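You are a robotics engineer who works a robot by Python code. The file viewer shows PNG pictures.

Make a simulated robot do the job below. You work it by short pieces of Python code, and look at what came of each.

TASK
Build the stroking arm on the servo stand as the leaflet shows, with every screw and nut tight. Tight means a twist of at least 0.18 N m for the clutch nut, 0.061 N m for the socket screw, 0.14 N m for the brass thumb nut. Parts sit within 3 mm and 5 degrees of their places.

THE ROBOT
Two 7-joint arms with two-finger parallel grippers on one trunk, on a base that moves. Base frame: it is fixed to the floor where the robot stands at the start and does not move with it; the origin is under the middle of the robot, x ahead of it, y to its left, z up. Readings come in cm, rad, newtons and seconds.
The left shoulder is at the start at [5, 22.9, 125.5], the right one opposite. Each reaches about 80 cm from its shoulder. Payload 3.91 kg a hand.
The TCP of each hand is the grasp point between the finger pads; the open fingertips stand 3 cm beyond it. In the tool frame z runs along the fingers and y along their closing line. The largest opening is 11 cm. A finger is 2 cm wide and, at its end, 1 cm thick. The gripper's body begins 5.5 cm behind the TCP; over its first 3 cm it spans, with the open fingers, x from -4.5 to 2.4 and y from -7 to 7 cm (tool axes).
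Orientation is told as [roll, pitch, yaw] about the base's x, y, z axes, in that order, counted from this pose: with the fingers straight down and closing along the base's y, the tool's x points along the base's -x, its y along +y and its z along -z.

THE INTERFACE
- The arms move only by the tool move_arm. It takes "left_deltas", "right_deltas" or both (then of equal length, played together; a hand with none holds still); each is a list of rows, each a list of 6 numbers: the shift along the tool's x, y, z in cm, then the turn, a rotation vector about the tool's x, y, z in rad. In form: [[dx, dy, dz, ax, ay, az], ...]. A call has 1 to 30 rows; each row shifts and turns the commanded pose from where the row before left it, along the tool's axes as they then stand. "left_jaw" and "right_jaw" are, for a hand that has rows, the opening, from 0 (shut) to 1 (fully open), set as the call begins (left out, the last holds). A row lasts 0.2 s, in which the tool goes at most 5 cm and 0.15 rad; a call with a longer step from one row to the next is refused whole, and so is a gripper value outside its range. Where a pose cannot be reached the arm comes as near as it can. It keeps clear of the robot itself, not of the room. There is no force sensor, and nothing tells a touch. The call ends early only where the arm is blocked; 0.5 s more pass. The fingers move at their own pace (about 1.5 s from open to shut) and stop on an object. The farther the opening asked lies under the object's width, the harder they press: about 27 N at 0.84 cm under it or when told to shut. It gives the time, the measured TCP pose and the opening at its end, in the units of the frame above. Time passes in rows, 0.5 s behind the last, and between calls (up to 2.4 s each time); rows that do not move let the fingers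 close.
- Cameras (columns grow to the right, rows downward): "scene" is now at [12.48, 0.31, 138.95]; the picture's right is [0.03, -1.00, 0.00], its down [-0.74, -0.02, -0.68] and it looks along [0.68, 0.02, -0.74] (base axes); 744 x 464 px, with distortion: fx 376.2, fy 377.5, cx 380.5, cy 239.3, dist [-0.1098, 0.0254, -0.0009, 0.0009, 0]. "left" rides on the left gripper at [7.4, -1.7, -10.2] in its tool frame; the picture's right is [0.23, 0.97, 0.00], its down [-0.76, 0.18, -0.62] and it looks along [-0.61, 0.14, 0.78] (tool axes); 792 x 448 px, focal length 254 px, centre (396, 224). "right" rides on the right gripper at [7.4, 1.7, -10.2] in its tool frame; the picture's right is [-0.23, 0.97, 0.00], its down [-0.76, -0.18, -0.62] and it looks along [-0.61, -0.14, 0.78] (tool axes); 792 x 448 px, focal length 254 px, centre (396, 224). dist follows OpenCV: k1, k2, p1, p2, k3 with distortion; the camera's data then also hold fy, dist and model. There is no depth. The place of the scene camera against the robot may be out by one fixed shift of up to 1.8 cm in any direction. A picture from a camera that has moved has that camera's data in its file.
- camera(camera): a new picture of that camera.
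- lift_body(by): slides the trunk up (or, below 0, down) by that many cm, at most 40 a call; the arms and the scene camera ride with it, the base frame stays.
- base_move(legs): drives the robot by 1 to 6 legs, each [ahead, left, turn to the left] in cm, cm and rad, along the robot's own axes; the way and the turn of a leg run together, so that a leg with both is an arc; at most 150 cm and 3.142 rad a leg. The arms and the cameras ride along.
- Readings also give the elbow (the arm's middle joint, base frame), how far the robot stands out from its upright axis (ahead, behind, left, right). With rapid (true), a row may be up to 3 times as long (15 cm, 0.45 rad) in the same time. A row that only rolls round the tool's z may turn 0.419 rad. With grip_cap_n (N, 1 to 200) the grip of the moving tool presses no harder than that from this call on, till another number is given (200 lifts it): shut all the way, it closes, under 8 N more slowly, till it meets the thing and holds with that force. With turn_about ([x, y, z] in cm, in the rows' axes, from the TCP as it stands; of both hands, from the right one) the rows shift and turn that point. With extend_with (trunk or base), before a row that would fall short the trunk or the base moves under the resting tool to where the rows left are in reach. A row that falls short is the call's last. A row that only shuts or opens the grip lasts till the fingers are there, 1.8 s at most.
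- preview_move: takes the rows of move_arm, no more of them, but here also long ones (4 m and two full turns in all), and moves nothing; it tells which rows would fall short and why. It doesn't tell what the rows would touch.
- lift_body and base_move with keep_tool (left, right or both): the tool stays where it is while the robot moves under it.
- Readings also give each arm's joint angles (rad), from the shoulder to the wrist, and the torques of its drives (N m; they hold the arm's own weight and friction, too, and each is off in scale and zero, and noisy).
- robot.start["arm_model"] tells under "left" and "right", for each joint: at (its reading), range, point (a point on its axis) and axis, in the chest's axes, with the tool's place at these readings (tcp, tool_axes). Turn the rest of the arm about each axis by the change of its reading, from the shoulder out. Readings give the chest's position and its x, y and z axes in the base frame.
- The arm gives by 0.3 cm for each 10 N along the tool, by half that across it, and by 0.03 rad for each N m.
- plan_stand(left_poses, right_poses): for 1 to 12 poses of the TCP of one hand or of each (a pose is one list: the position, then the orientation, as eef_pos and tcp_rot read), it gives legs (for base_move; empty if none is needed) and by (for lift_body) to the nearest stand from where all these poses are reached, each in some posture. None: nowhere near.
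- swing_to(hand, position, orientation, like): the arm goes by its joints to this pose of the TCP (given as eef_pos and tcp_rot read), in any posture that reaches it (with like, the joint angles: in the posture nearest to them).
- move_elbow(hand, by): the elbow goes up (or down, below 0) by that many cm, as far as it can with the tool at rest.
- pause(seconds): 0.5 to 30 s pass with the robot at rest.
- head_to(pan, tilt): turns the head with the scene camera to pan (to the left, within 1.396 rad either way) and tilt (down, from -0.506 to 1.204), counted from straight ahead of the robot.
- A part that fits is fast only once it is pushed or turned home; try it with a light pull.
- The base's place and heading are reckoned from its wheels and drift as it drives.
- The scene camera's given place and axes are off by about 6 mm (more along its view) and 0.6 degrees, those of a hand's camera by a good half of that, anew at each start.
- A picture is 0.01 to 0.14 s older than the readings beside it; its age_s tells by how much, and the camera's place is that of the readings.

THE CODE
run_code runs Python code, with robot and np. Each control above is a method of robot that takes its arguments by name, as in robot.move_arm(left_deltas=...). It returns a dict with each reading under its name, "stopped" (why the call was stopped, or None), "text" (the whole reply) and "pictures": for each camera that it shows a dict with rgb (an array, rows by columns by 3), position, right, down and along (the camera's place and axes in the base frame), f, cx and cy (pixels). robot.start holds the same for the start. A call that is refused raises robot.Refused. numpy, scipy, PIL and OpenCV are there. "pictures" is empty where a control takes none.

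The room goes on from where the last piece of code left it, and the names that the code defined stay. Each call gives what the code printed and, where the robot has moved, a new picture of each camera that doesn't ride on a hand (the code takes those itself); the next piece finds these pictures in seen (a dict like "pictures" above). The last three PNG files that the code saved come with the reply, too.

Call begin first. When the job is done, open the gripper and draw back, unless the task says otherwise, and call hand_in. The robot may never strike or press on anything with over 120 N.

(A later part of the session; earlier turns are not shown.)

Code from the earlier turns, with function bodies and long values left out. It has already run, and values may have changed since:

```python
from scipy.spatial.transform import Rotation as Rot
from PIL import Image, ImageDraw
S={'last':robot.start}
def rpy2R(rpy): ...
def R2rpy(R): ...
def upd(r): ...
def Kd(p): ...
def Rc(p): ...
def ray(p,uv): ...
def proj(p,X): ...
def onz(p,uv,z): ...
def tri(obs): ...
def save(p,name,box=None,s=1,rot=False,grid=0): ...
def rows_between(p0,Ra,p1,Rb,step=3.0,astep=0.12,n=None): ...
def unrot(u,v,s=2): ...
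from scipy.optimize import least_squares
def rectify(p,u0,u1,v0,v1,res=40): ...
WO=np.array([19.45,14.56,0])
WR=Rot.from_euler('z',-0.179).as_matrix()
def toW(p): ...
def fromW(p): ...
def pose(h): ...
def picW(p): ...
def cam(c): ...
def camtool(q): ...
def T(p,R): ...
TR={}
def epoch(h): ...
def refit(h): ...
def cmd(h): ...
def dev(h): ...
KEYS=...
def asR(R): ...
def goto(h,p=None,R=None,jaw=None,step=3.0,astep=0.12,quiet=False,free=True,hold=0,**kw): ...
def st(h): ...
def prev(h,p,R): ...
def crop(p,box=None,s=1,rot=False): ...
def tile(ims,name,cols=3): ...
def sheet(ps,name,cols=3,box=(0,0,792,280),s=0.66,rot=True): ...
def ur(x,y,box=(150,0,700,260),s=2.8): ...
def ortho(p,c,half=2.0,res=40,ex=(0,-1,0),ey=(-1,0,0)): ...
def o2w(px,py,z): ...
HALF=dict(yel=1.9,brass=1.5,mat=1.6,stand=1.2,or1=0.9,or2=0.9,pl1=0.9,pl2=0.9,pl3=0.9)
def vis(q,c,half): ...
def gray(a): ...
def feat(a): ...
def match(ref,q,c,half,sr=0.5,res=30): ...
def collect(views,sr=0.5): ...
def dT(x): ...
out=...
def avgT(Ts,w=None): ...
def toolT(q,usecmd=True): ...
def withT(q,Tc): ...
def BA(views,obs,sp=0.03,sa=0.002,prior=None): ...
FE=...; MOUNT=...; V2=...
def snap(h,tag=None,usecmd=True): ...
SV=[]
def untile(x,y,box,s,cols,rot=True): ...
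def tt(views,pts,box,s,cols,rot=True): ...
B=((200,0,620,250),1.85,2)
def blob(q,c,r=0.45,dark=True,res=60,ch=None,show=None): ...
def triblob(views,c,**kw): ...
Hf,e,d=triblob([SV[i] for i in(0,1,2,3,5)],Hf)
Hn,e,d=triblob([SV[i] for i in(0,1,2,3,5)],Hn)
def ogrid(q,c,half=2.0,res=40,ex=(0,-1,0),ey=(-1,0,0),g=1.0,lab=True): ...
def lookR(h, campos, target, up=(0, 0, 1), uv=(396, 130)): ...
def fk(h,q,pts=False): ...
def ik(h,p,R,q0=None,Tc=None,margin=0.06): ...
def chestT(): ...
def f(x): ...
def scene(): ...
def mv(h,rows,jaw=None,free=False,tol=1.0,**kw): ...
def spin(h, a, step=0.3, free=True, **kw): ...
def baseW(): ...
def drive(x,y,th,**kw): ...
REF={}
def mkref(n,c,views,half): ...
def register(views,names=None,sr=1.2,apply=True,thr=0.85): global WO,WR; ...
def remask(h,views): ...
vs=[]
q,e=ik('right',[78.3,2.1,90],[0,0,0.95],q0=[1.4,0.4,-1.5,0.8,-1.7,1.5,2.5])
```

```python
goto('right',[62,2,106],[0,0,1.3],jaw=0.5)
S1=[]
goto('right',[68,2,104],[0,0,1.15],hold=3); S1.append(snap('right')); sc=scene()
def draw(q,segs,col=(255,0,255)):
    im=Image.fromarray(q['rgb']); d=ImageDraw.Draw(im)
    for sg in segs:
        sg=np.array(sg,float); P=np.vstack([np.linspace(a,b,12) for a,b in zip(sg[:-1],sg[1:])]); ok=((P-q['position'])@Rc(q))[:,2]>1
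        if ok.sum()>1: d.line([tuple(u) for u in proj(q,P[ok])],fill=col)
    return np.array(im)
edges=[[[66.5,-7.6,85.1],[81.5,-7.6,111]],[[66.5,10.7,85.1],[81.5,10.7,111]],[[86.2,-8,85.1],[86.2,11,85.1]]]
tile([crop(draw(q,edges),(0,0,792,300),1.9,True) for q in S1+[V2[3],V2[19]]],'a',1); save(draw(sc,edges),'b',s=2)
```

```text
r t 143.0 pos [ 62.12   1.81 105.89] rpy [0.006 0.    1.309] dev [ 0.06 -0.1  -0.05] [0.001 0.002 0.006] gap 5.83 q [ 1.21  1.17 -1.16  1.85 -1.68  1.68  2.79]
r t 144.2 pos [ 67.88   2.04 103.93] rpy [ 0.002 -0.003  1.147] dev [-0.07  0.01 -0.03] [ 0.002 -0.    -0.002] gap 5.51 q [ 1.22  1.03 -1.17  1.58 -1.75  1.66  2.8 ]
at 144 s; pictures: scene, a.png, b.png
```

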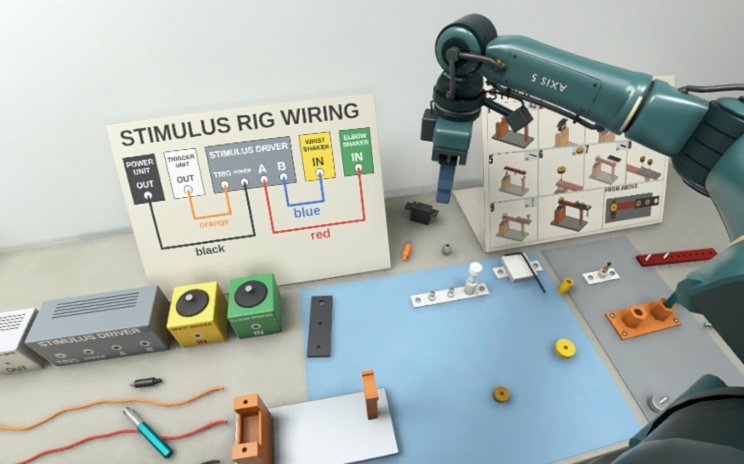

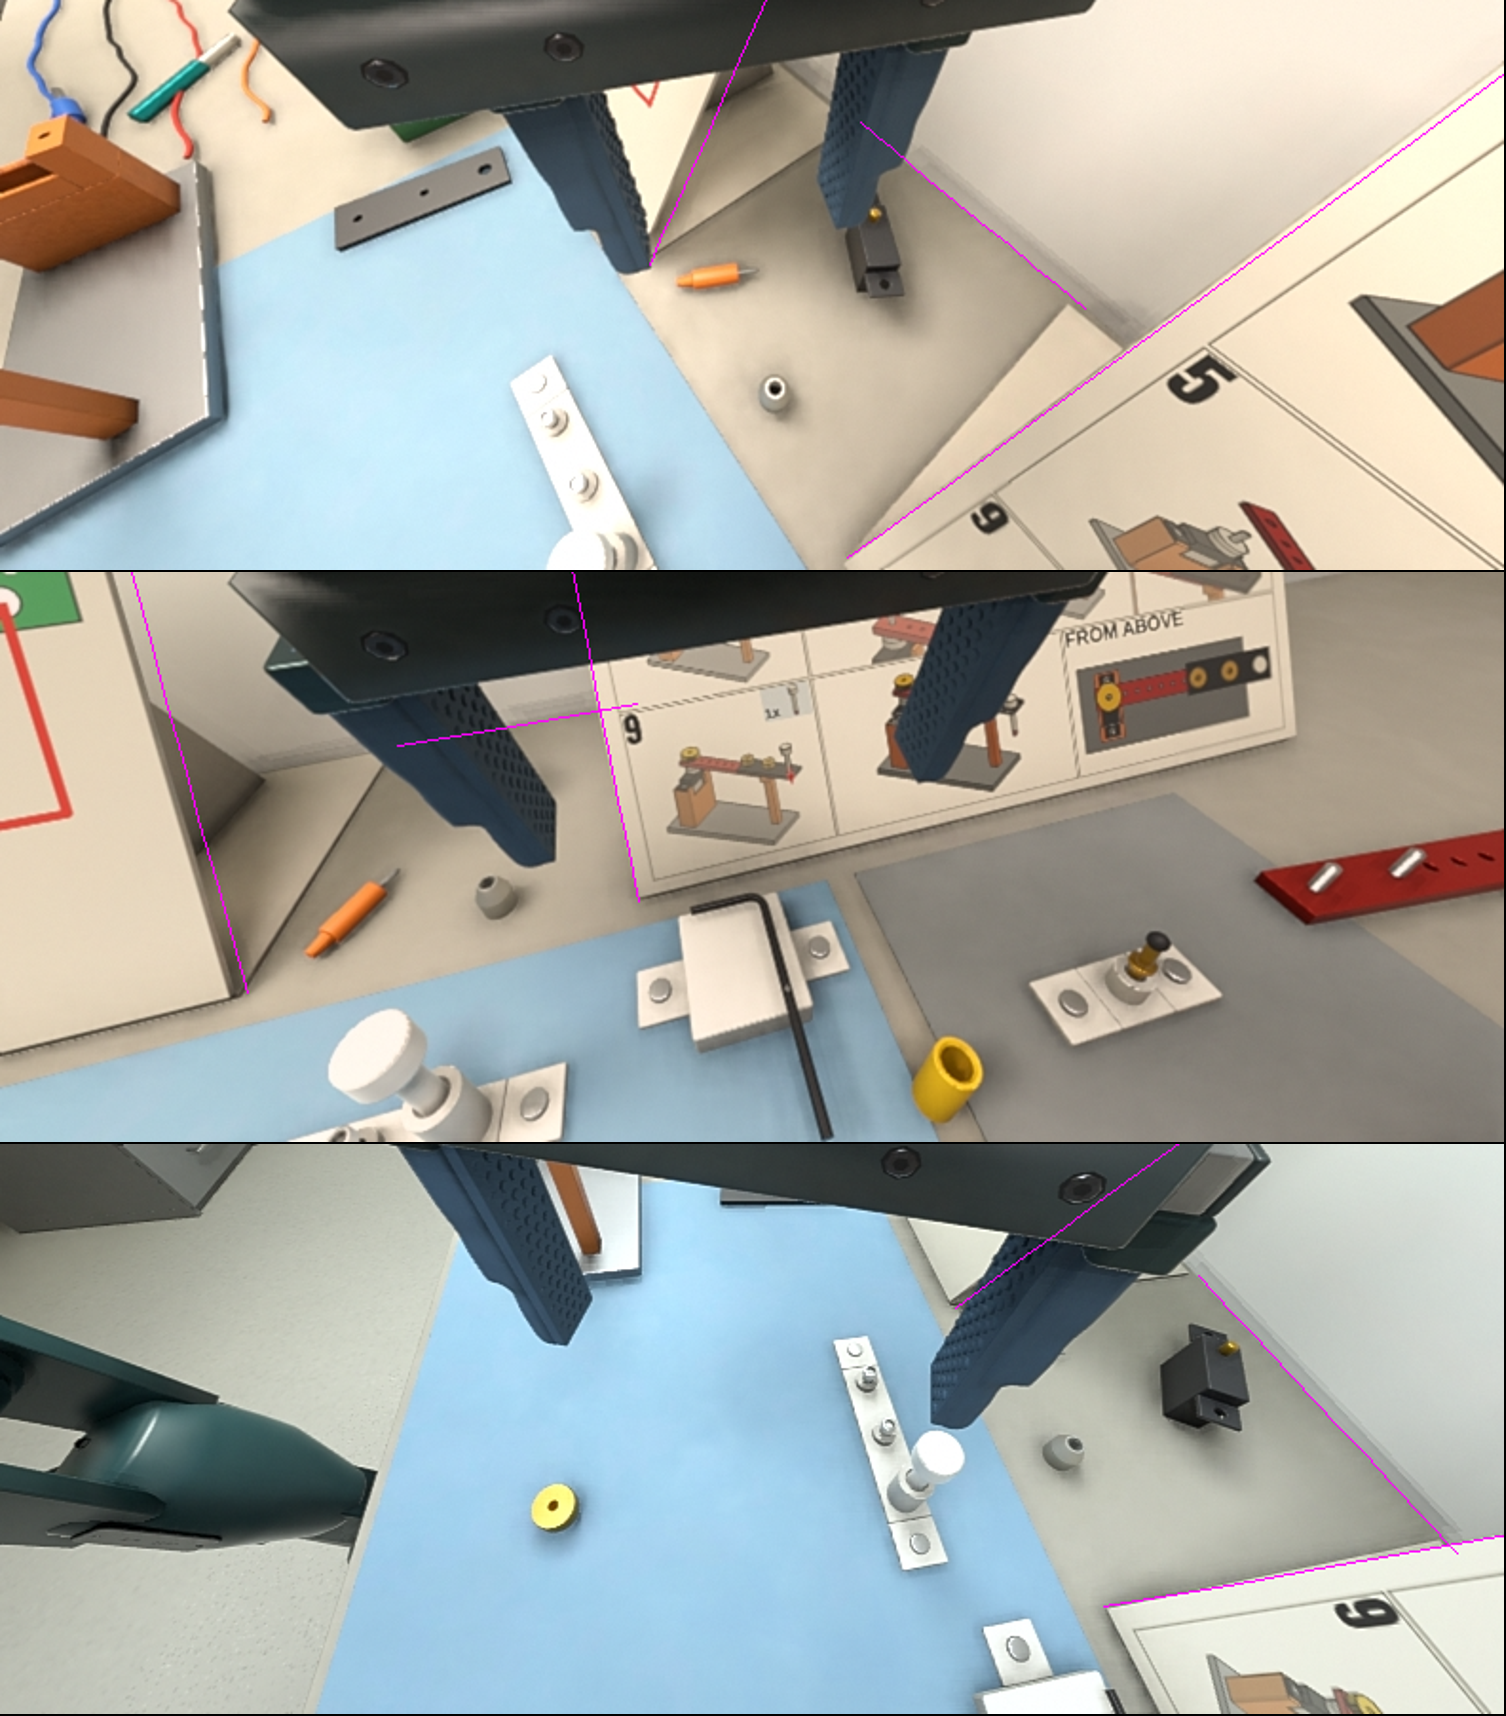

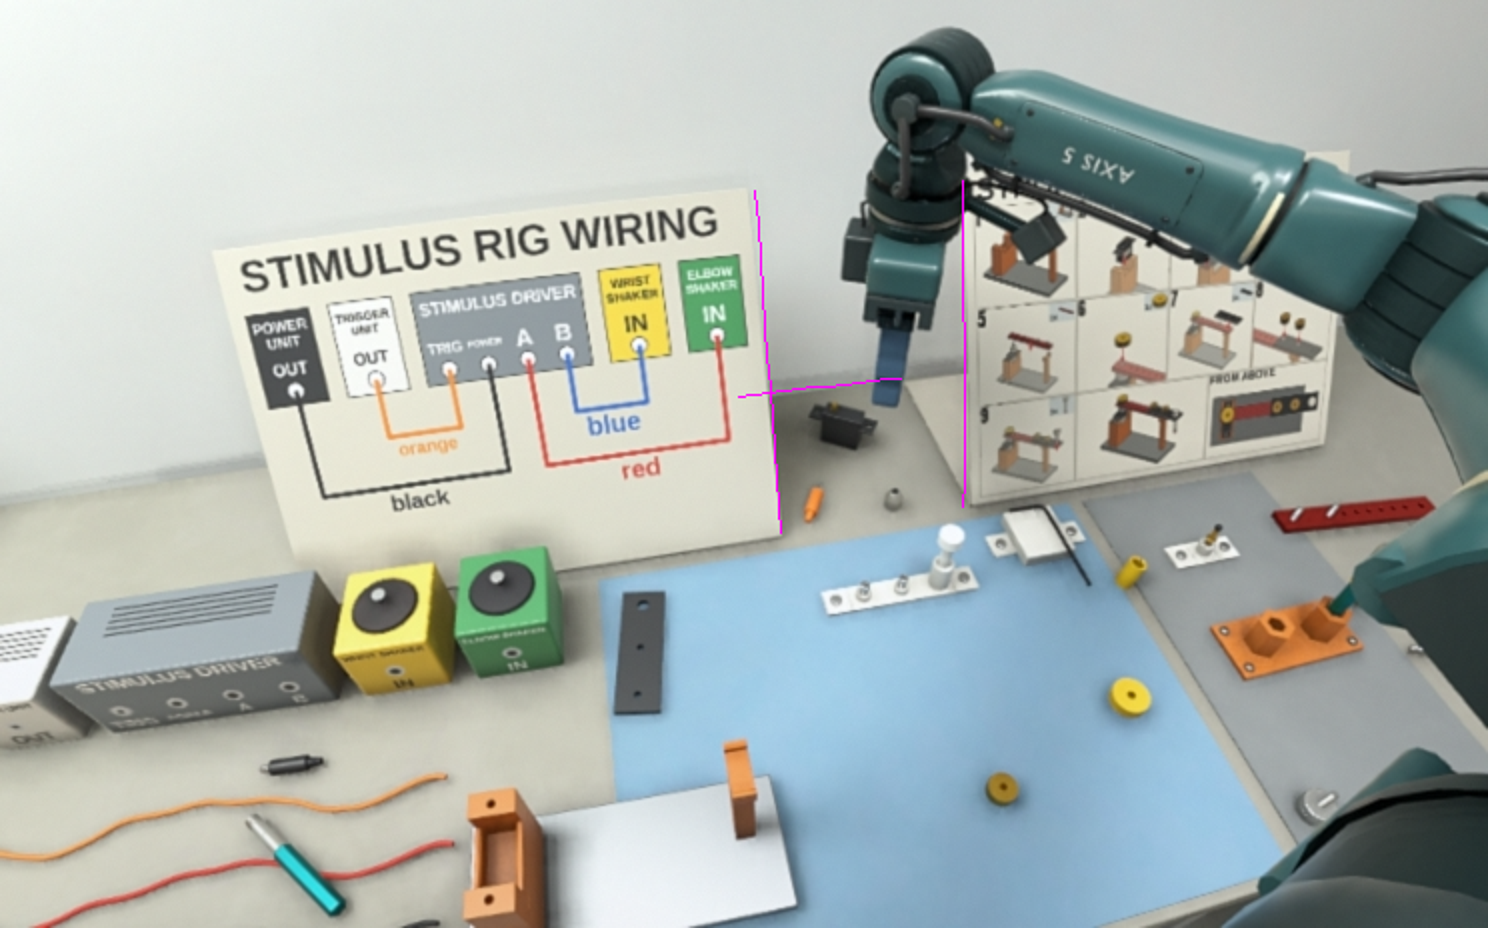

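```python
goto('right',[74,2.2,102],[0,0,1.0]); S1.append(snap('right'))
goto('right',[78.2,2.2,99],[0,0,0.95],step=1.5); S1.append(snap('right'))
def axes(yaw): return np.array([np.sin(yaw),-np.cos(yaw),0]),np.array([-np.cos(yaw),-np.sin(yaw),0])
ex,ey=axes(0.95)
tile([ogrid(q,[78.3,2.1,z],(2.4,4.6),70,ex,ey) for z in(87.95,88.8) for q in (S1[1],S1[2],V2[8],V2[19])],'a',4)
save(scene(),'b',(340,80,560,260),4)
```

```text
r t 145.4 pos [ 73.94   2.23 101.91] rpy [-0.002 -0.003  1.006] dev [-0.04  0.01 -0.07] [ 0.001 -0.003  0.003] gap 5.51 q [ 1.25  0.87 -1.18  1.25 -1.81  1.62  2.77]
r t 146.5 pos [78.16  2.12 99.06] rpy [-0.004 -0.005  0.947] dev [-0.03 -0.05  0.03] [ 0.002 -0.005 -0.002] gap 5.51 q [ 1.26  0.72 -1.2   0.93 -1.85  1.55  2.67]
at 147 s; pictures: scene, a.png, b.png
```

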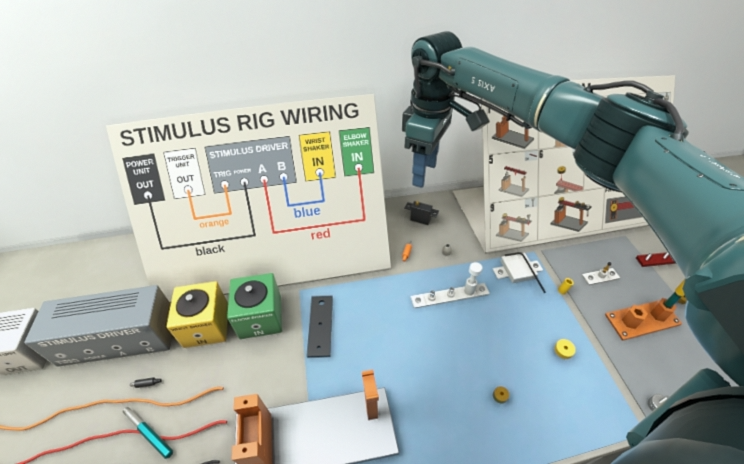

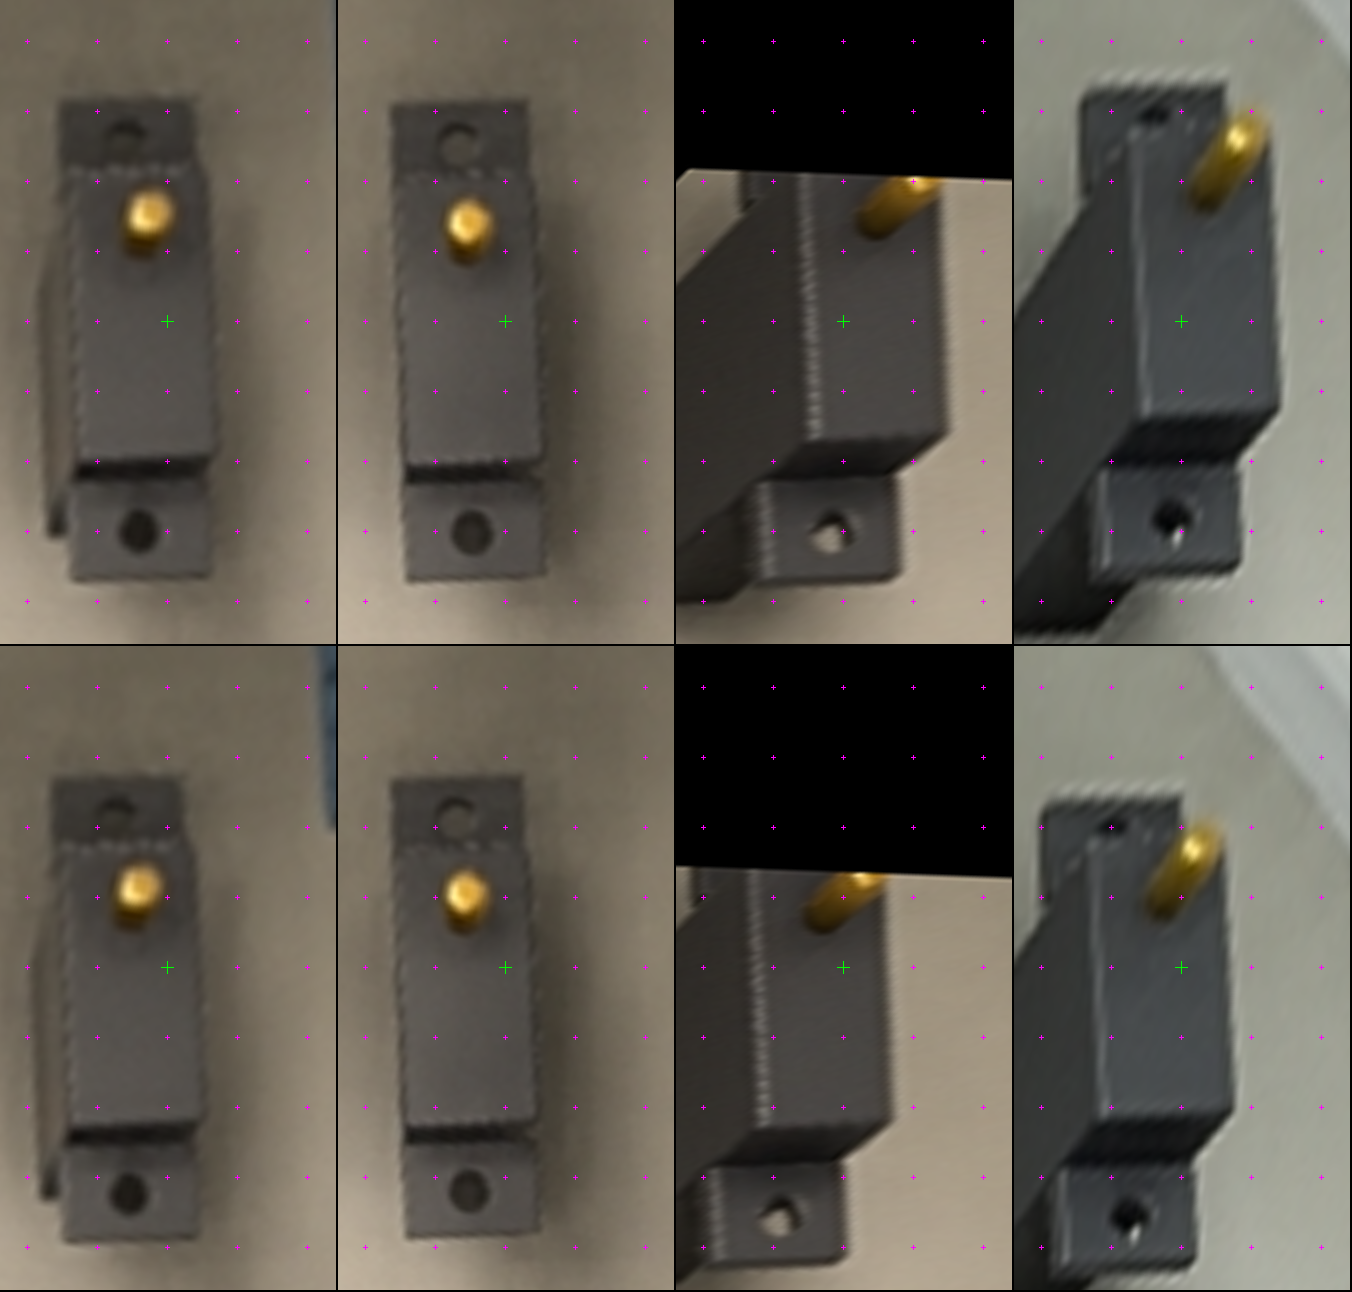

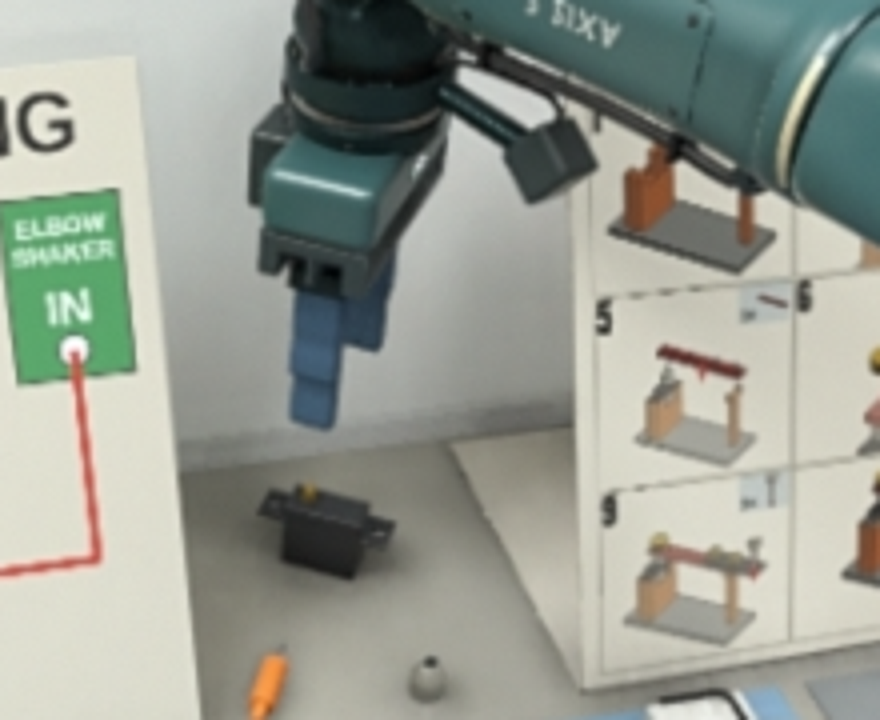

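```python
def o2p(q,c,half,res,x,y,ex=(0,-1,0),ey=(-1,0,0)):
    hx,hy=(half,half) if np.isscalar(half) else half
    return np.array(c,float)+((x+.5)/res-hx)*np.array(ex,float)+((y+.5)/res-hy)*np.array(ey,float)
vs=(S1[1],S1[2],V2[8],V2[19])
def tro(pts):
    o=[]
    for x,y in pts:
        k=int(x//338); z=(87.95,88.8)[int(y//646)]; o.append((vs[k],proj(vs[k],o2p(vs[k],[78.3,2.1,z],(2.4,4.6),70,x%338,y%646,ex,ey))))
    return tri(o)
hn=tro([(138,531),(471,532),(831,531),(1171,520)]);hf=tro([(125,141),(458,143),(1153,117)]);print(hn,hf)
c1=tro([(76,461),(406,464),(816,440),(1143,418)]);c2=tro([(215,456),(541,459),(947,432),(1279,408)]);print(c1,c2)
sp=tro([(150,212),(471,221),(1248,130)]);print(sp)
f1=tro([(72,579),(406,581),(764,579),(1106,574)]);f2=tro([(213,575),(545,577),(901,574),(1242,566)]);print(f1,f2)
d=hf[0]-hn[0]; print(np.linalg.norm(d),np.arctan2(d[1],d[0]),(hf[0]+hn[0])/2)
```

```text
(array([76.1  , -0.178, 88.301]), [0.042, 0.068, 0.073, 0.06]) (array([79.094,  4.429, 88.42 ]), [0.031, 0.025, 0.054])
(array([75.759,  0.958, 89.103]), [0.07, 0.08, 0.083, 0.064]) (array([77.312, -0.035, 89.099]), [0.015, 0.065, 0.057, 0.055])
(array([78.179,  2.929, 89.942]), [0.031, 0.012, 0.043])
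(array([74.968, -0.201, 88.255]), [0.062, 0.071, 0.048, 0.101]) (array([76.604, -1.275, 88.241]), [0.034, 0.056, 0.048, 0.056])
5.495313962476538 0.9943595985475553 [77.597  2.126 88.36 ]
at 147 s; pictures: none, as the robot has not moved
```

```python
goto('right',[77.6,2.12,95],[0,0,0.99],step=1.0,jaw=0.4); S1.append(snap('right'))
ex,ey=axes(0.99)
a=ogrid(S1[-1],[77.6,2.12,88.3],(2.4,4.6),70,ex,ey)
goto('right',[77.6,2.12,90.4],step=0.8); S1.append(snap('right'))
b=ogrid(S1[-1],[77.6,2.12,88.3],(2.4,4.6),70,ex,ey)
tile([a,b,crop(scene(),(340,100,560,260),4)],'a',3)
```

```text
r t 148.0 pos [77.59  2.08 94.99] rpy [-0.003 -0.004  0.993] dev [-0.01 -0.03 -0.01] [ 0.002 -0.004  0.002] gap 4.46 q [ 1.19  0.71 -1.22  0.92 -1.86  1.47  2.62]
r t 149.7 pos [77.64  1.98 90.35] rpy [-0.003 -0.004  0.993] dev [ 0.02 -0.12 -0.04] [ 0.002 -0.003  0.002] gap 4.46 q [ 1.13  0.65 -1.23  0.81 -1.87  1.38  2.57]
at 150 s; pictures: scene
```

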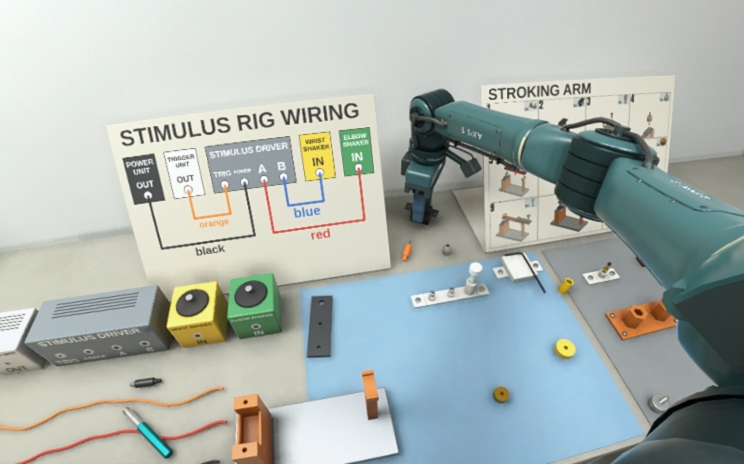

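View /workdir/runs/start0/a.png

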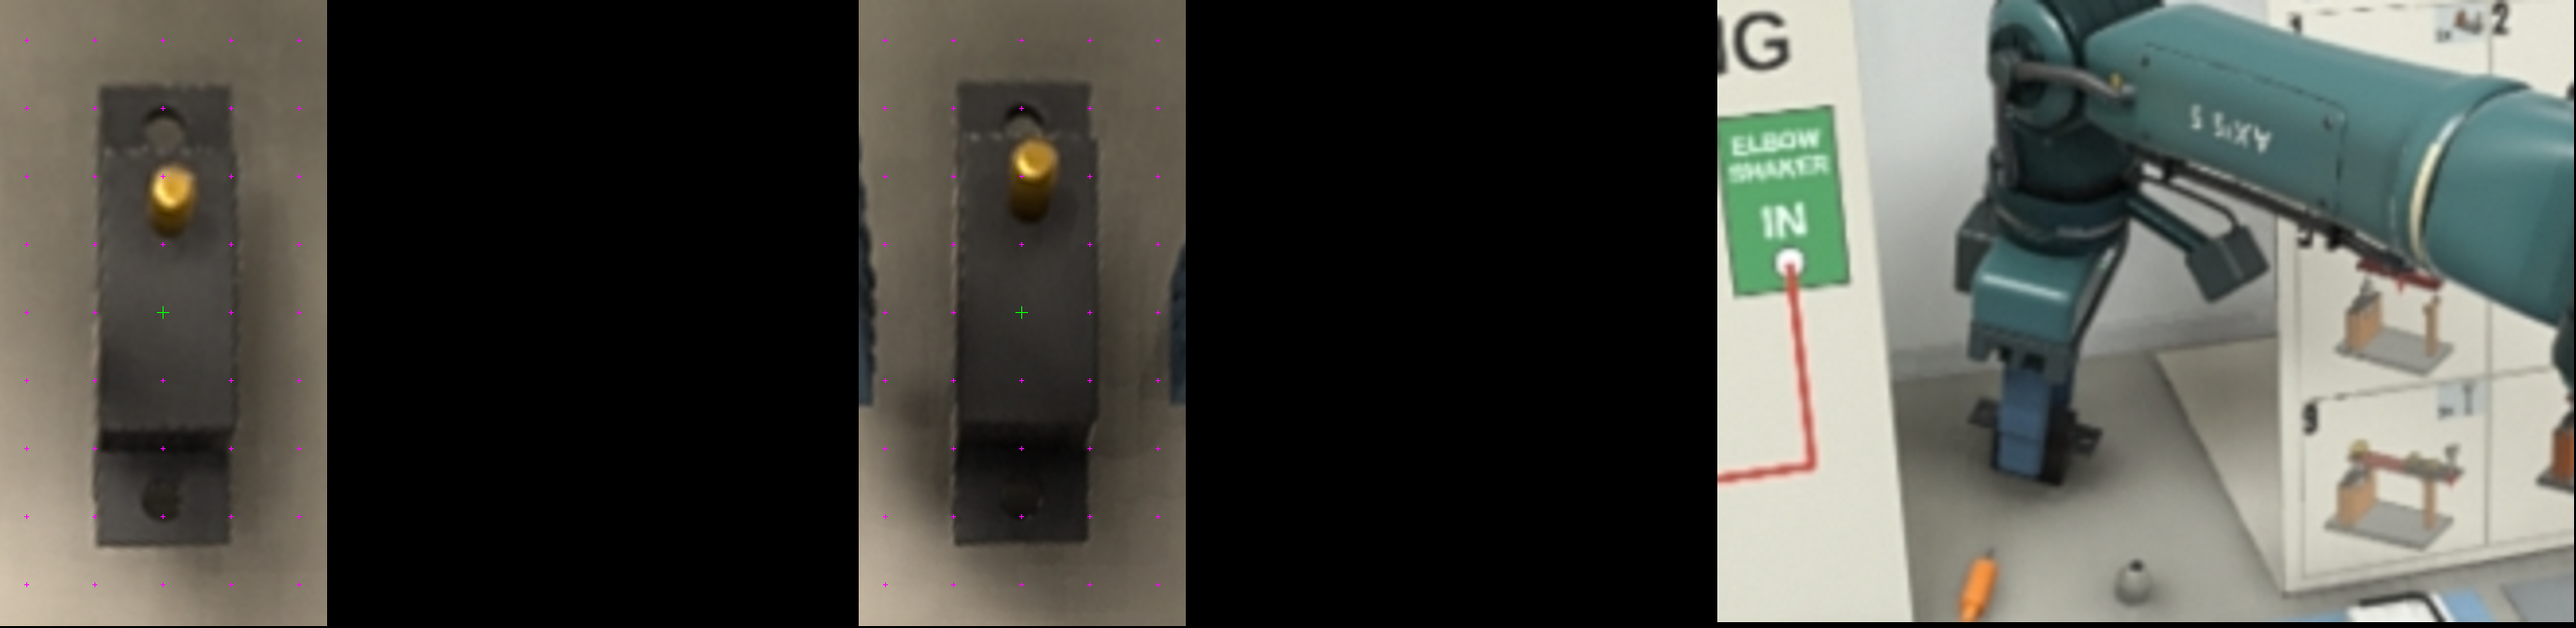

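```python
def hcat(ims,name=None):
    H=max(i.shape[0] for i in ims); o=np.hstack([np.pad(i,((0,H-i.shape[0]),(0,2),(0,0))) for i in ims])
    if name: out(o,name)
    return o
def vcat(ims,name=None):
    W=max(i.shape[1] for i in ims); o=np.vstack([np.pad(i,((0,2),(0,W-i.shape[1]),(0,0))) for i in ims])
    if name: out(o,name)
    return o
def out(o,name):
    im=Image.fromarray(o); s=min(1,1580/im.width,1580/im.height)
    if s<1: im=im.resize((int(im.width*s),int(im.height*s)),Image.LANCZOS); print('scaled',name,s)
    im.save(name+'.png')
def grip(h,jaw,cap=None,n=6):
    kw={} if cap is None else {'grip_cap_n':cap}
    mv(h,[[0]*6]*n,jaw=jaw,**kw); st(h)
grip('right',0); q0=snap('right')
goto('right',[77.6,2.12,94],step=0.7); q1=snap('right')
goto('right',[72,2.12,101],[0,0,1.1],step=1.5)
goto('right',[60,4,106],[0,0,1.35],step=2); q2=snap('right')
def tview(q,c=(0,0,2.1),half=(2.4,4.6),res=70,plane='xy'):
    Tt=q['T']; R=Tt[:3,:3]; cw=Tt[:3,3]+R@np.array(c,float)
    if plane=='xy': return ogrid(q,cw,half,res,-R[:,1],R[:,0])
    if plane=='yz': return ogrid(q,cw,half,res,-R[:,1],R[:,2])
hcat([tview(q) for q in(q0,q1,q2)],'a')
```

```text
r t 151.4 pos [77.64  2.   90.37] rpy [-0.003 -0.004  0.993] dev [ 0.03 -0.11 -0.02] [ 0.002 -0.003  0.002] gap 1.88 q [ 1.13  0.65 -1.23  0.81 -1.87  1.38  2.57]
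r t 153.1 pos [77.67  2.04 94.06] rpy [-0.003 -0.004  0.993] dev [ 0.05 -0.07  0.05] [ 0.002 -0.003  0.001] gap 1.88 q [ 1.18  0.7  -1.22  0.89 -1.86  1.45  2.61]
r t 154.8 pos [ 71.93   2.09 101.11] rpy [0.002 0.001 1.103] dev [-0.06 -0.02  0.1 ] [0.    0.002 0.002] gap 1.88 q [ 1.2   0.92 -1.18  1.35 -1.8   1.61  2.72]
r t 156.7 pos [ 60.13   4.08 105.88] rpy [ 0.004 -0.001  1.353] dev [ 0.11  0.07 -0.11] [0.002 0.003 0.002] gap 1.88 q [ 1.18  1.14 -1.12  1.94 -1.69  1.71  2.84]
at 157 s; pictures: scene, a.png
```

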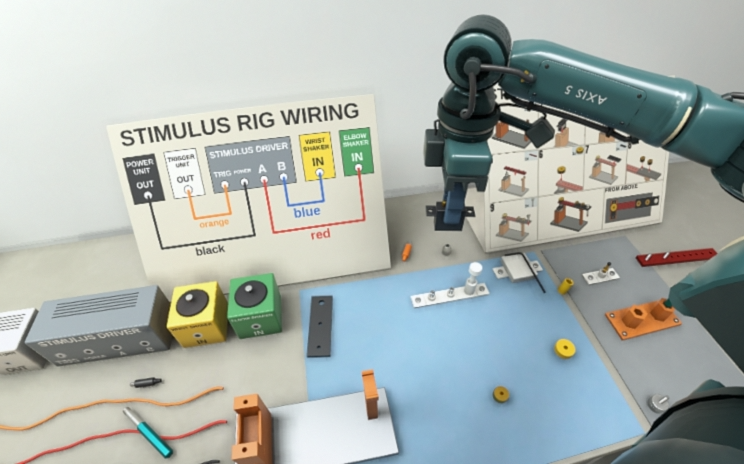

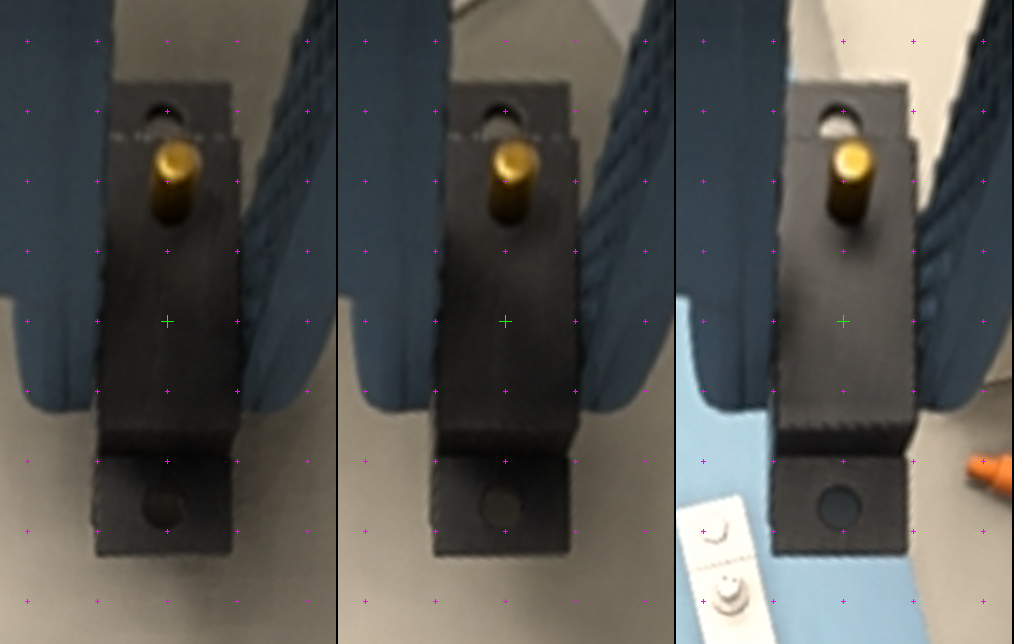

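```python
goto('right',[55,10,110],[0,0,1.5]); spin('right',-(2*np.pi-1.5+0.3),step=0.25); st('right')
drive(3,24,0); upd(robot.head_to(pan=0,tilt=0.85)); st('left'); st('right')
```

```text
r t 157.8 pos [ 55.08  10.05 110.13] rpy [-0.     0.001  1.499] dev [0.06 0.03 0.11] [-0.001 -0.    -0.001] gap 1.88 q [ 1.27  1.01 -1.11  2.09 -1.61  1.82  2.98]
r t 162.5 pos [ 54.85   9.99 109.98] rpy [ 0.002 -0.004  0.303] dev [-0.14 -0.02 -0.03] [ 0.003 -0.003  0.003] gap 1.88 q [ 1.28  1.02 -1.13  2.1  -1.61  1.81 -2.11]
base [ 3.158 23.471 -0.004] None {}
l t 167.7 pos [ 36.79  57.81 115.93] rpy [-0.001  0.001 -0.001] dev [0. 0. 0.] [0. 0. 0.] gap 10.96 q [ 2.13  1.41 -1.85  2.17 -1.34  1.74 -2.37]
r t 167.7 pos [ 41.9   -0.47 110.02] rpy [ 0.001 -0.004 -0.003] dev [-0.    0.01  0.  ] [0. 0. 0.] gap 1.88 q [ 1.28  1.02 -1.13  2.1  -1.61  1.81 -2.1 ]
at 168 s; pictures: scene
```

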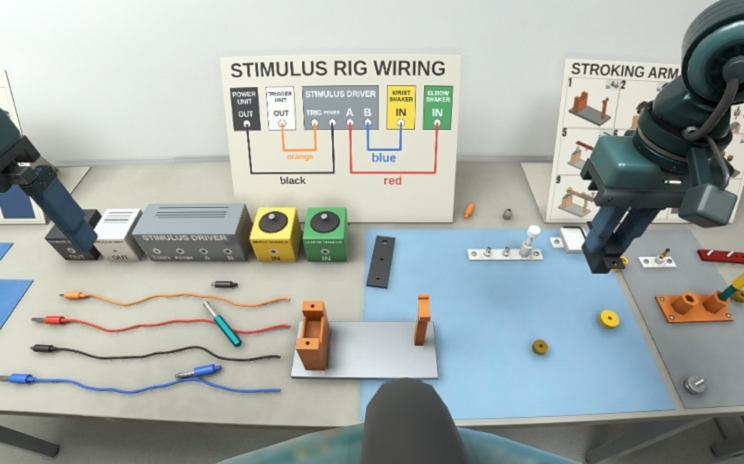

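```python
vs=[]
for p,r in [([44,34,106],[0,0,0]),([46,22,106],[0,0,-0.3])]:
    goto('left',p,r); vs.append(snap('left'))
register(vs)
def hand_spheres(h,gap=0.0):
    s=[];sg=-1 if h=='left' else 1
    for z in np.arange(-5,2.6,1.07):
        for y in(-1,1):
            for x in (-.45,.45): s.append([x,y*(gap/2+(0.5 if z>0 else 0.8)),z,0.65 if z>0 else 0.9])
    w=max(6.2,gap/2+1.8)
    for z in(-6.8,-8.6,-10.4):
        for y in np.linspace(-w+1.3,w-1.3,7):
            for x in(-1.2,1.2): s.append([x,y,z,1.55])
    for z in(-8,-10.5):
        for y in(-1.8,0,1.8): s.append([-3.3,y,z,1.5])
    s+=[[8.4,sg*1.8,-11.8,2.3],[5.5,sg*1.0,-12.5,1.5],[0,0,-13,4.2],[0,0,-15.5,4.2],[0,0,-19,6.0]]
    return np.array(s)
def arm_spheres(h,p,R,q=None,gap=0.0):
    s=hand_spheres(h,gap); X=np.c_[s[:,:3]@R.T+p,s[:,3]]
    if q is not None:
        Tc=chestT(); P=fk(h,q,True)[1]@Tc[:3,:3].T+Tc[:3,3]
        X=np.vstack([X,np.c_[np.linspace(P[5],P[3],8),np.linspace(4.5,6,8)],np.c_[np.linspace(P[3],P[1],6),[6.5]*6]])
    return X
BOX={'bench':([29,-120,80],[86,150,85.2]),'plate':([35.6,17,85],[44.6,37.2,86.5]),'tower':([36,32.4,85],[43.2,35.3,93.7]),'post':([39,18,85],[42.5,19.7,97]),'rig':([54,27,85],[66,90,92.5]),'cables':([30,38,85],[54,90,86.6]),'brush':([57,-2.6,85],[60,0,92]),'pen':([45,-34.5,85],[48.5,-30.5,99]),'wall':([86,-200,0],[100,200,300])}
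def env_clear(X,skip=()):
    o={}
    for n,(a,b) in BOX.items():
        if n in skip: continue
        d=np.maximum(np.maximum(np.array(a)-X[:,:3],X[:,:3]-np.array(b)),0); o[n]=(np.linalg.norm(d,axis=1)-X[:,3]).min()
    nrm=np.array([-0.865,0,0.501]); dl=(X[:,:3]-[66.5,0,85.1])@nrm
    dy=np.minimum(np.maximum(X[:,1]+7.5,0),np.maximum(10.8-X[:,1],0)); o['leaflet']=(np.sqrt(np.maximum(dl,0)**2+dy**2+np.maximum(X[:,2]-112,0)**2)-X[:,3]).min()
    Tc=chestT(); Y=(X[:,:3]-Tc[:3,3])@Tc[:3,:3]; d=np.maximum(np.maximum(np.array([-12,-15,-35])-Y,Y-np.array([17,15,22])),0)
    k=len(X)-6 if len(X)>len(hand_spheres('left')) else len(X); o['chest']=(np.linalg.norm(d,axis=1)-X[:,3])[:k].min()
    n=min(o,key=o.get); return o[n],n
def pair_clear(X,Y): return (np.linalg.norm(X[:,None,:3]-Y[None,:,:3],axis=2)-X[:,None,3]-Y[None,:,3]).min()
OTHER={'left':'right','right':'left'}
def cur_spheres(h): return arm_spheres(h,*pose(h),S['last'][h+'_joint angles'],S['last'][h+'_finger_gap'])
def path_check(h,wps,gap=None,skip=(),others=None):
    p0,Ra=cmd(h); q=np.array(S['last'][h+'_joint angles']); gap=S['last'][h+'_finger_gap'] if gap is None else gap
    Y=cur_spheres(OTHER[h]) if others is None else others; rows=[]; worst=(99,'');wp=99;we=0
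    for p,R in wps:
        p=np.array(p,float);R=asR(R); rr=rows_between(p0,Ra,p,R,3,0.2); X=T(p0,Ra)
        for w in rr:
            X=X@T(w[:3],Rot.from_rotvec(w[3:]).as_matrix()); q,e=ik(h,X[:3,3],X[:3,:3],q); we=max(we,e)
            sp=arm_spheres(h,X[:3,3],X[:3,:3],q,gap); worst=min(worst,env_clear(sp,skip)); wp=min(wp,pair_clear(sp,Y))
        rows+=rows_between(p0,Ra,p,R,8,0.3); p0,Ra=p,R
    txt=robot.preview_move(**{h+'_deltas':rows[:30]})['text']
    print('env %.1f %s | other arm %.1f | ik %.2f'%(worst[0],worst[1],wp,we),'q',q.round(2),'|',txt[:230])
    return worst[0],wp,txt.startswith('every row')
def go(h,wps,jaw=None,gap=None,skip=(),me=0.8,mp=1.5,**kw):
    e,pc,ok=path_check(h,wps,gap,skip)
    if e<me or pc<mp or not ok: raise RuntimeError('path not clear')
    for i,(p,R) in enumerate(wps): goto(h,p,R,jaw=jaw if i==0 else None,quiet=i<len(wps)-1,**kw)
def plan_obs(h,target,az,el,dist,others,q0=None,n=4000,seed=0,top=4,mrg=55,pref=None,gap=0.0):
    rng=np.random.default_rng(seed); target=np.array(target,float); M=MOUNT[h]
    cp=target+dist*np.array([np.cos(az)*np.cos(el),np.sin(az)*np.cos(el),np.sin(el)]); d=(target-cp)/dist; c=[]
    a=np.cross(d,[0,0,1]);a/=np.linalg.norm(a);b=np.cross(a,d)
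    for i in range(n):
        uv=(rng.uniform(mrg,792-mrg),rng.uniform(mrg,190))
        if abs(uv[0]-396)<140 and uv[1]>95: continue
        t=rng.uniform(0,2*np.pi); p,R=lookR(h,cp,target,a*np.cos(t)+b*np.sin(t),uv); sp=arm_spheres(h,p,R,None,gap)
        e=env_clear(sp)[0]
        if e<1.5: continue
        pc=pair_clear(sp,others)
        if pc<2.5: continue
        mag=np.sqrt(1+((uv[0]-396)**2+(uv[1]-224)**2)/254.4**2)
        c.append((0.5*mag+0.12*min(e,pc-1,4)+(0 if pref is None else -0.6*Rot.from_matrix(R.T@asR(pref)).magnitude()),p,R,uv))
    c.sort(key=lambda x:-x[0]); res=[]
    for sc_,p,R,uv in c[:60]:
        q,e=ik(h,p,R,q0,margin=0.2)
        if e>0.05: continue
        sp=arm_spheres(h,p,R,q,gap); ec=env_clear(sp); pc=pair_clear(sp,others)
        if ec[0]<1.5 or pc<2.5: continue
        print(len(res),'p',p.round(1),'rpy',R2rpy(R).round(2),'uv',np.round(uv),'env %.1f %s pair %.1f'%(*ec,pc),'q',q.round(2)); res.append((p,R))
        if len(res)>=top: break
    return res
def worker(h,p,R,zs=(0,4),gap=2,spinning=False):
    q,e=ik(h,p,R); o=[]
    for dz in zs:
        for t in (np.arange(0,6.28,0.4) if spinning else [0]): o.append(arm_spheres(h,np.array(p,float)+[0,0,dz],Rot.from_euler('z',t).as_matrix()@asR(R),q if t==0 else None,gap))
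    print('worker q',q.round(2),e); return np.vstack(o)
Y=worker('right',[39.6,33.85,96],[0,0,0],(0,3,6))
OB=plan_obs('left',[39.6,33.85,93.6],np.pi/2,0.25,15,Y,pref=[0,0,0])
# side wall height
print(tt(SV,[(1133,672),(1140,1036)],*B),tt(SV,[(1106,737),(1128,1088)],*B))
```

```text
l t 170.6 pos [ 44.16  34.02 105.96] rpy [-0.001  0.001 -0.001] dev [ 0.07  0.01 -0.02] [-0.001  0.001 -0.002] gap 10.96 q [ 1.82  0.57 -1.88  1.93 -1.43  1.33 -1.84]
l t 172.2 pos [ 45.92  22.08 106.05] rpy [-0.002  0.    -0.301] dev [-0.02  0.07  0.02] [-0.001  0.    -0.001] gap 10.96 q [ 1.77  0.19 -1.82  1.62 -1.38  1.36 -2.06]
reg [-0.057 -0.17  -0.004] n 7 res [('rackL', [-0.08, -0.14]), ('Hf', [-0.02, -0.08]), ('Hn', [-0.05, -0.0]), ('bitL', [-0.0, -0.27]), ('pl2', [0.03, 0.09]), ('pl3', [0.02, 0.02]), ('Hf', [0.03, 0.01])]
worker q [ 1.15 -0.04 -1.46  1.53 -2.    1.67 -1.62] 0.00019552903677494166
0 p [32.2 38.  96.4] rpy [ 1.67  0.46 -3.09] uv [296.  57.] env 2.2 cables pair 4.8 q [ 0.98  1.13 -1.97  1.84  0.27  0.97 -1.58]
1 p [32.1 38.  96.7] rpy [ 1.69  0.45 -3.08] uv [287.  57.] env 2.0 cables pair 4.8 q [ 0.98  1.13 -1.97  1.84  0.28  1.   -1.58]
(array([37.359, 35.289, 91.97 ]), [0.133, 0.133]) (array([37.246, 32.551, 91.493]), [0.135, 0.135])
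at 172 s; pictures: scene
```

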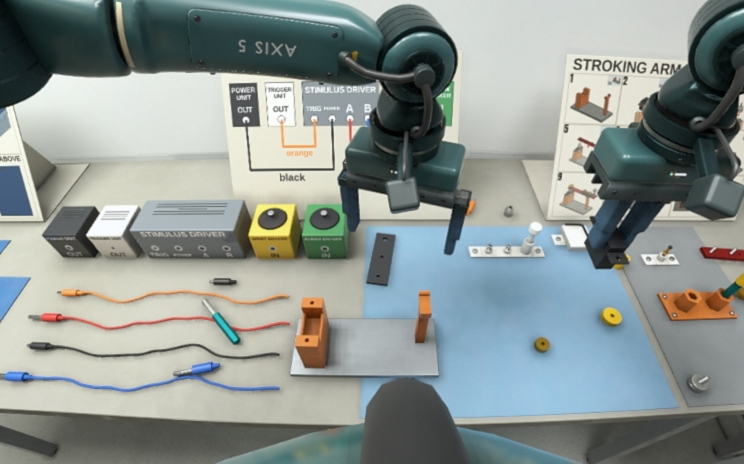

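```python
OB=plan_obs('left',[39.6,33.85,93.6],np.pi/2,0.33,15,Y,n=8000,pref=rpy2R([1.69,0.45,-3.08]),top=3)
p,R=OB[0]
goto('left',[40,48,110],[0,0,0],jaw=0)
path_check('left',[([38,50,110],[0,0,1.6]),([36,48,110],[0,0,3.1]),(p+[0,3,8],R),(p,R)],gap=0)
```

```text
0 p [32.1 37.7 97.1] rpy [ 1.61  0.46 -3.12] uv [287.  57.] env 3.7 cables pair 4.8 q [ 1.03  1.16 -1.98  1.9   0.23  0.9  -1.53]
1 p [32.2 37.7 97. ] rpy [ 1.6   0.46 -3.12] uv [289.  58.] env 3.6 cables pair 4.8 q [ 1.03  1.16 -1.98  1.9   0.23  0.89 -1.53]
2 p [32.4 37.4 98.3] rpy [ 1.65  0.36 -3.07] uv [271.  62.] env 4.2 cables pair 4.5 q [ 1.04  1.17 -1.99  1.92  0.31  0.91 -1.49]
l t 174.5 pos [ 39.98  48.11 110.05] rpy [ 0.    -0.006 -0.005] dev [-0.02  0.08  0.04] [-0.    -0.005 -0.004] gap 0.0 q [ 1.95  1.08 -1.89  2.17 -1.42  1.48 -2.09]
env 3.7 cables | other arm 32.8 | ik 0.00 q [ 1.14  1.12 -2.14  1.88  0.33  0.92 -1.61] | every row is in reach
at 174 s; pictures: scene
```

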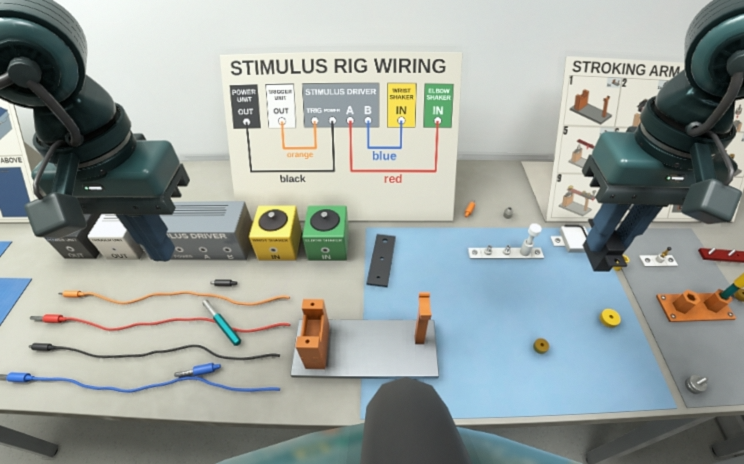

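```python
OBS_A=(p.copy(),R.copy())
go('left',[([38,50,110],[0,0,1.6]),([36,48,110],[0,0,3.1]),(p+[0,3,8],R)])
print(S['last']['left_elbow'],env_clear(cur_spheres('left')))
go('left',[(p,R)],step=1.5)
go('right',[([42,20,110],[0,0,0]),([44,33.85,104],[0,0,0])]); r1=snap('right')
go('right',[([39.6,33.85,101],[0,0,0])],step=1.5); r2=snap('right'); l1=snap('left')
def upright(q,c,half=(4,3),res=60,g=1.0,grid=True):
    d=np.array(c,float)-q['position']; d[2]=0; d/=np.linalg.norm(d); ex=np.cross(d,[0,0,1])
    return (ogrid(q,c,half,res,ex,(0,0,-1),g) if grid else ortho(q,c,half,res,ex,(0,0,-1)))
c=(Hf+Hn)/2
hcat([ogrid(r1,c,(2.2,4.6),70),ogrid(r2,c,(2.2,4.6),70),ogrid(l1,c+[0,1.4,0],(4.6,4.6),70,(-1,0,0),(0,0,-1))],'a')
```

```text
env 10.7 chest | other arm 32.8 | ik 0.00 q [ 1.39  1.36 -2.17  2.07  0.18  0.92 -1.35] | every row is in reach
l t 183.8 pos [ 32.14  40.68 105.17] rpy [ 1.609  0.458 -3.12 ] dev [-0.   -0.03  0.11] [-0.003 -0.001 -0.001] gap 0.0 q [ 1.39  1.37 -2.17  2.08  0.18  0.92 -1.33]
[48.47, 87.18, 123.23] (np.float64(10.592052770026667), 'chest')
env 3.7 cables | other arm 32.8 | ik 0.00 q [ 1.15  1.13 -2.14  1.89  0.32  0.92 -1.61] | every row is in reach
l t 185.4 pos [32.22 37.81 97.12] rpy [ 1.606  0.457 -3.121] dev [0.06 0.07 0.06] [-0.  0. -0.] gap 0.0 q [ 1.14  1.13 -2.12  1.89  0.31  0.92 -1.59]
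env 7.2 tower | other arm 10.3 | ik 0.00 q [ 1.34 -0.05 -1.39  1.43 -1.82  1.73 -1.7 ] | every row is in reach
r t 189.0 pos [ 43.91  33.83 104.01] rpy [-0.003 -0.001  0.002] dev [-0.03 -0.    0.01] [-0.002 -0.001  0.001] gap 1.88 q [ 1.44 -0.05 -1.51  1.43 -1.71  1.62 -1.68]
env 4.2 tower | other arm 5.2 | ik 0.00 q [ 1.38 -0.03 -1.57  1.57 -1.76  1.58 -1.54] | every row is in reach
r t 190.3 pos [ 39.63  34.01 100.99] rpy [-0.003 -0.001 -0.   ] dev [ 0.01  0.11 -0.  ] [-0.003 -0.001  0.   ] gap 1.88 q [ 1.39 -0.03 -1.57  1.57 -1.76  1.58 -1.54]
at 190 s; pictures: scene, a.png
```

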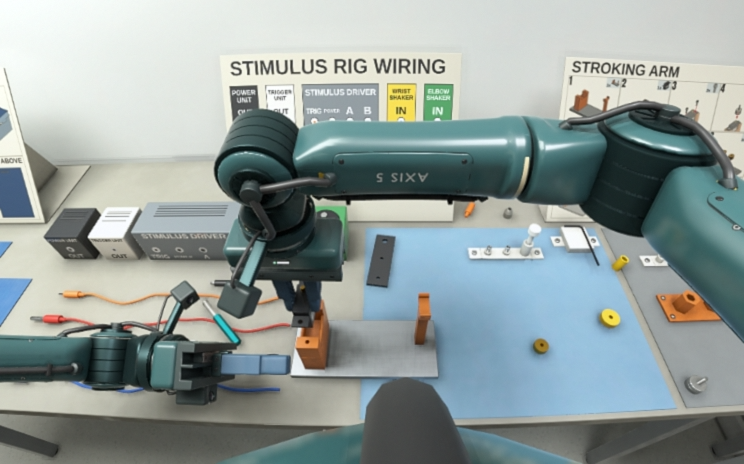

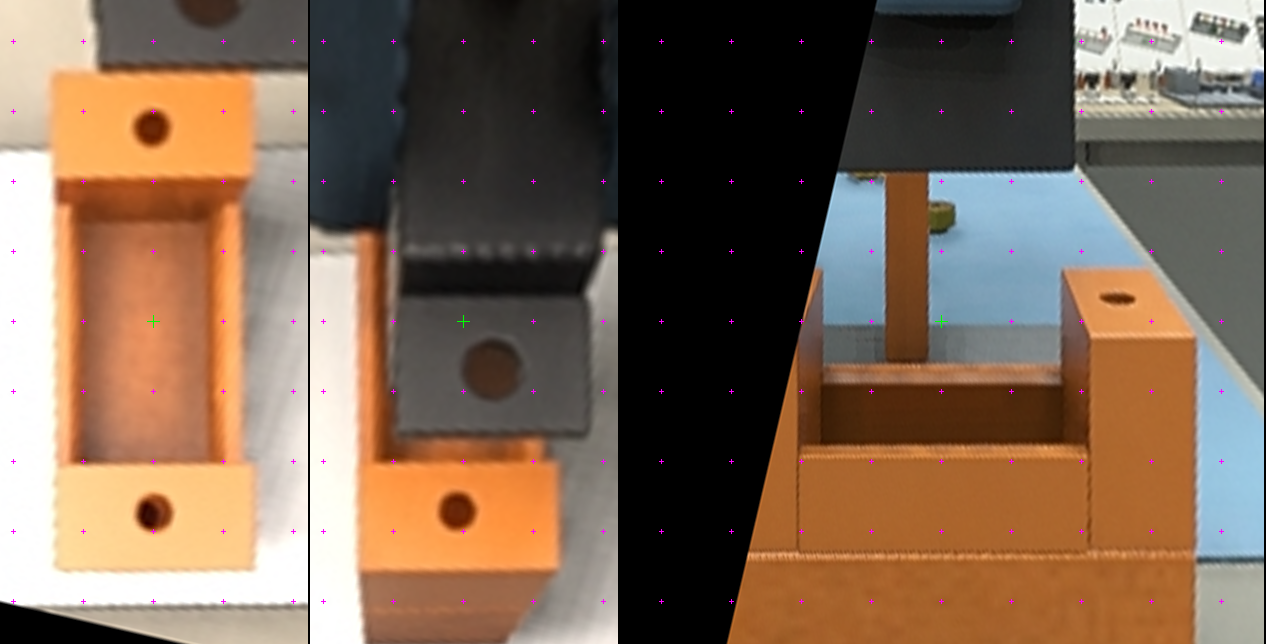

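```python
def campose(h):
    X=T(*cmd(h))@MOUNT[h]; return X[:3,3]
def turn_cam(h,rv,shift=(0,0,0)):
    p,R=cmd(h); c=campose(h); D=Rot.from_rotvec(rv).as_matrix(); return c+D@(p-c)+np.array(shift,float),D@R
go('left',[turn_cam('left',[0,0,0.09],[0,1.5,0.2])],step=1,astep=0.05); OBS_A=cmd('left')
goto('right',[39.56,33.85,99.1],step=0.6)
def intool(q,X): return q['T'][:3,:3].T@(np.array(X)-q['T'][:3,3])
def look_servo():
    r=snap('right',usecmd=False); l=snap('left')
    hn,_=blob(r,Hn); print('near hole in tool',intool(r,hn),'world',hn)
    hcat([ogrid(r,c,(2.2,4.6),70),ogrid(l,c+[0,1.0,0],(4.6,3.6),110,(-1,0,0),(0,0,-1))],'a'); return r,l
r3,l3=look_servo()
```

```text
env 3.4 tower | other arm 4.1 | ik 0.00 q [ 1.1   1.17 -2.09  1.9   0.38  0.89 -1.65] | every row is in reach
l t 191.2 pos [33.22 38.74 97.4 ] rpy [ 1.604  0.455 -3.034] dev [0.09 0.12 0.13] [ 0.001  0.002 -0.002] gap 0.0 q [ 1.1   1.17 -2.09  1.9   0.37  0.9  -1.64]
r t 192.2 pos [39.44 33.92 99.13] rpy [-0.003 -0.001  0.002] dev [-0.09  0.03  0.02] [-0.002 -0.001  0.002] gap 1.88 q [ 1.36 -0.03 -1.6   1.56 -1.78  1.55 -1.54]
near hole in tool [2.607 0.035 5.507] world [36.894 33.931 93.644]
at 192 s; pictures: scene, a.png
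```

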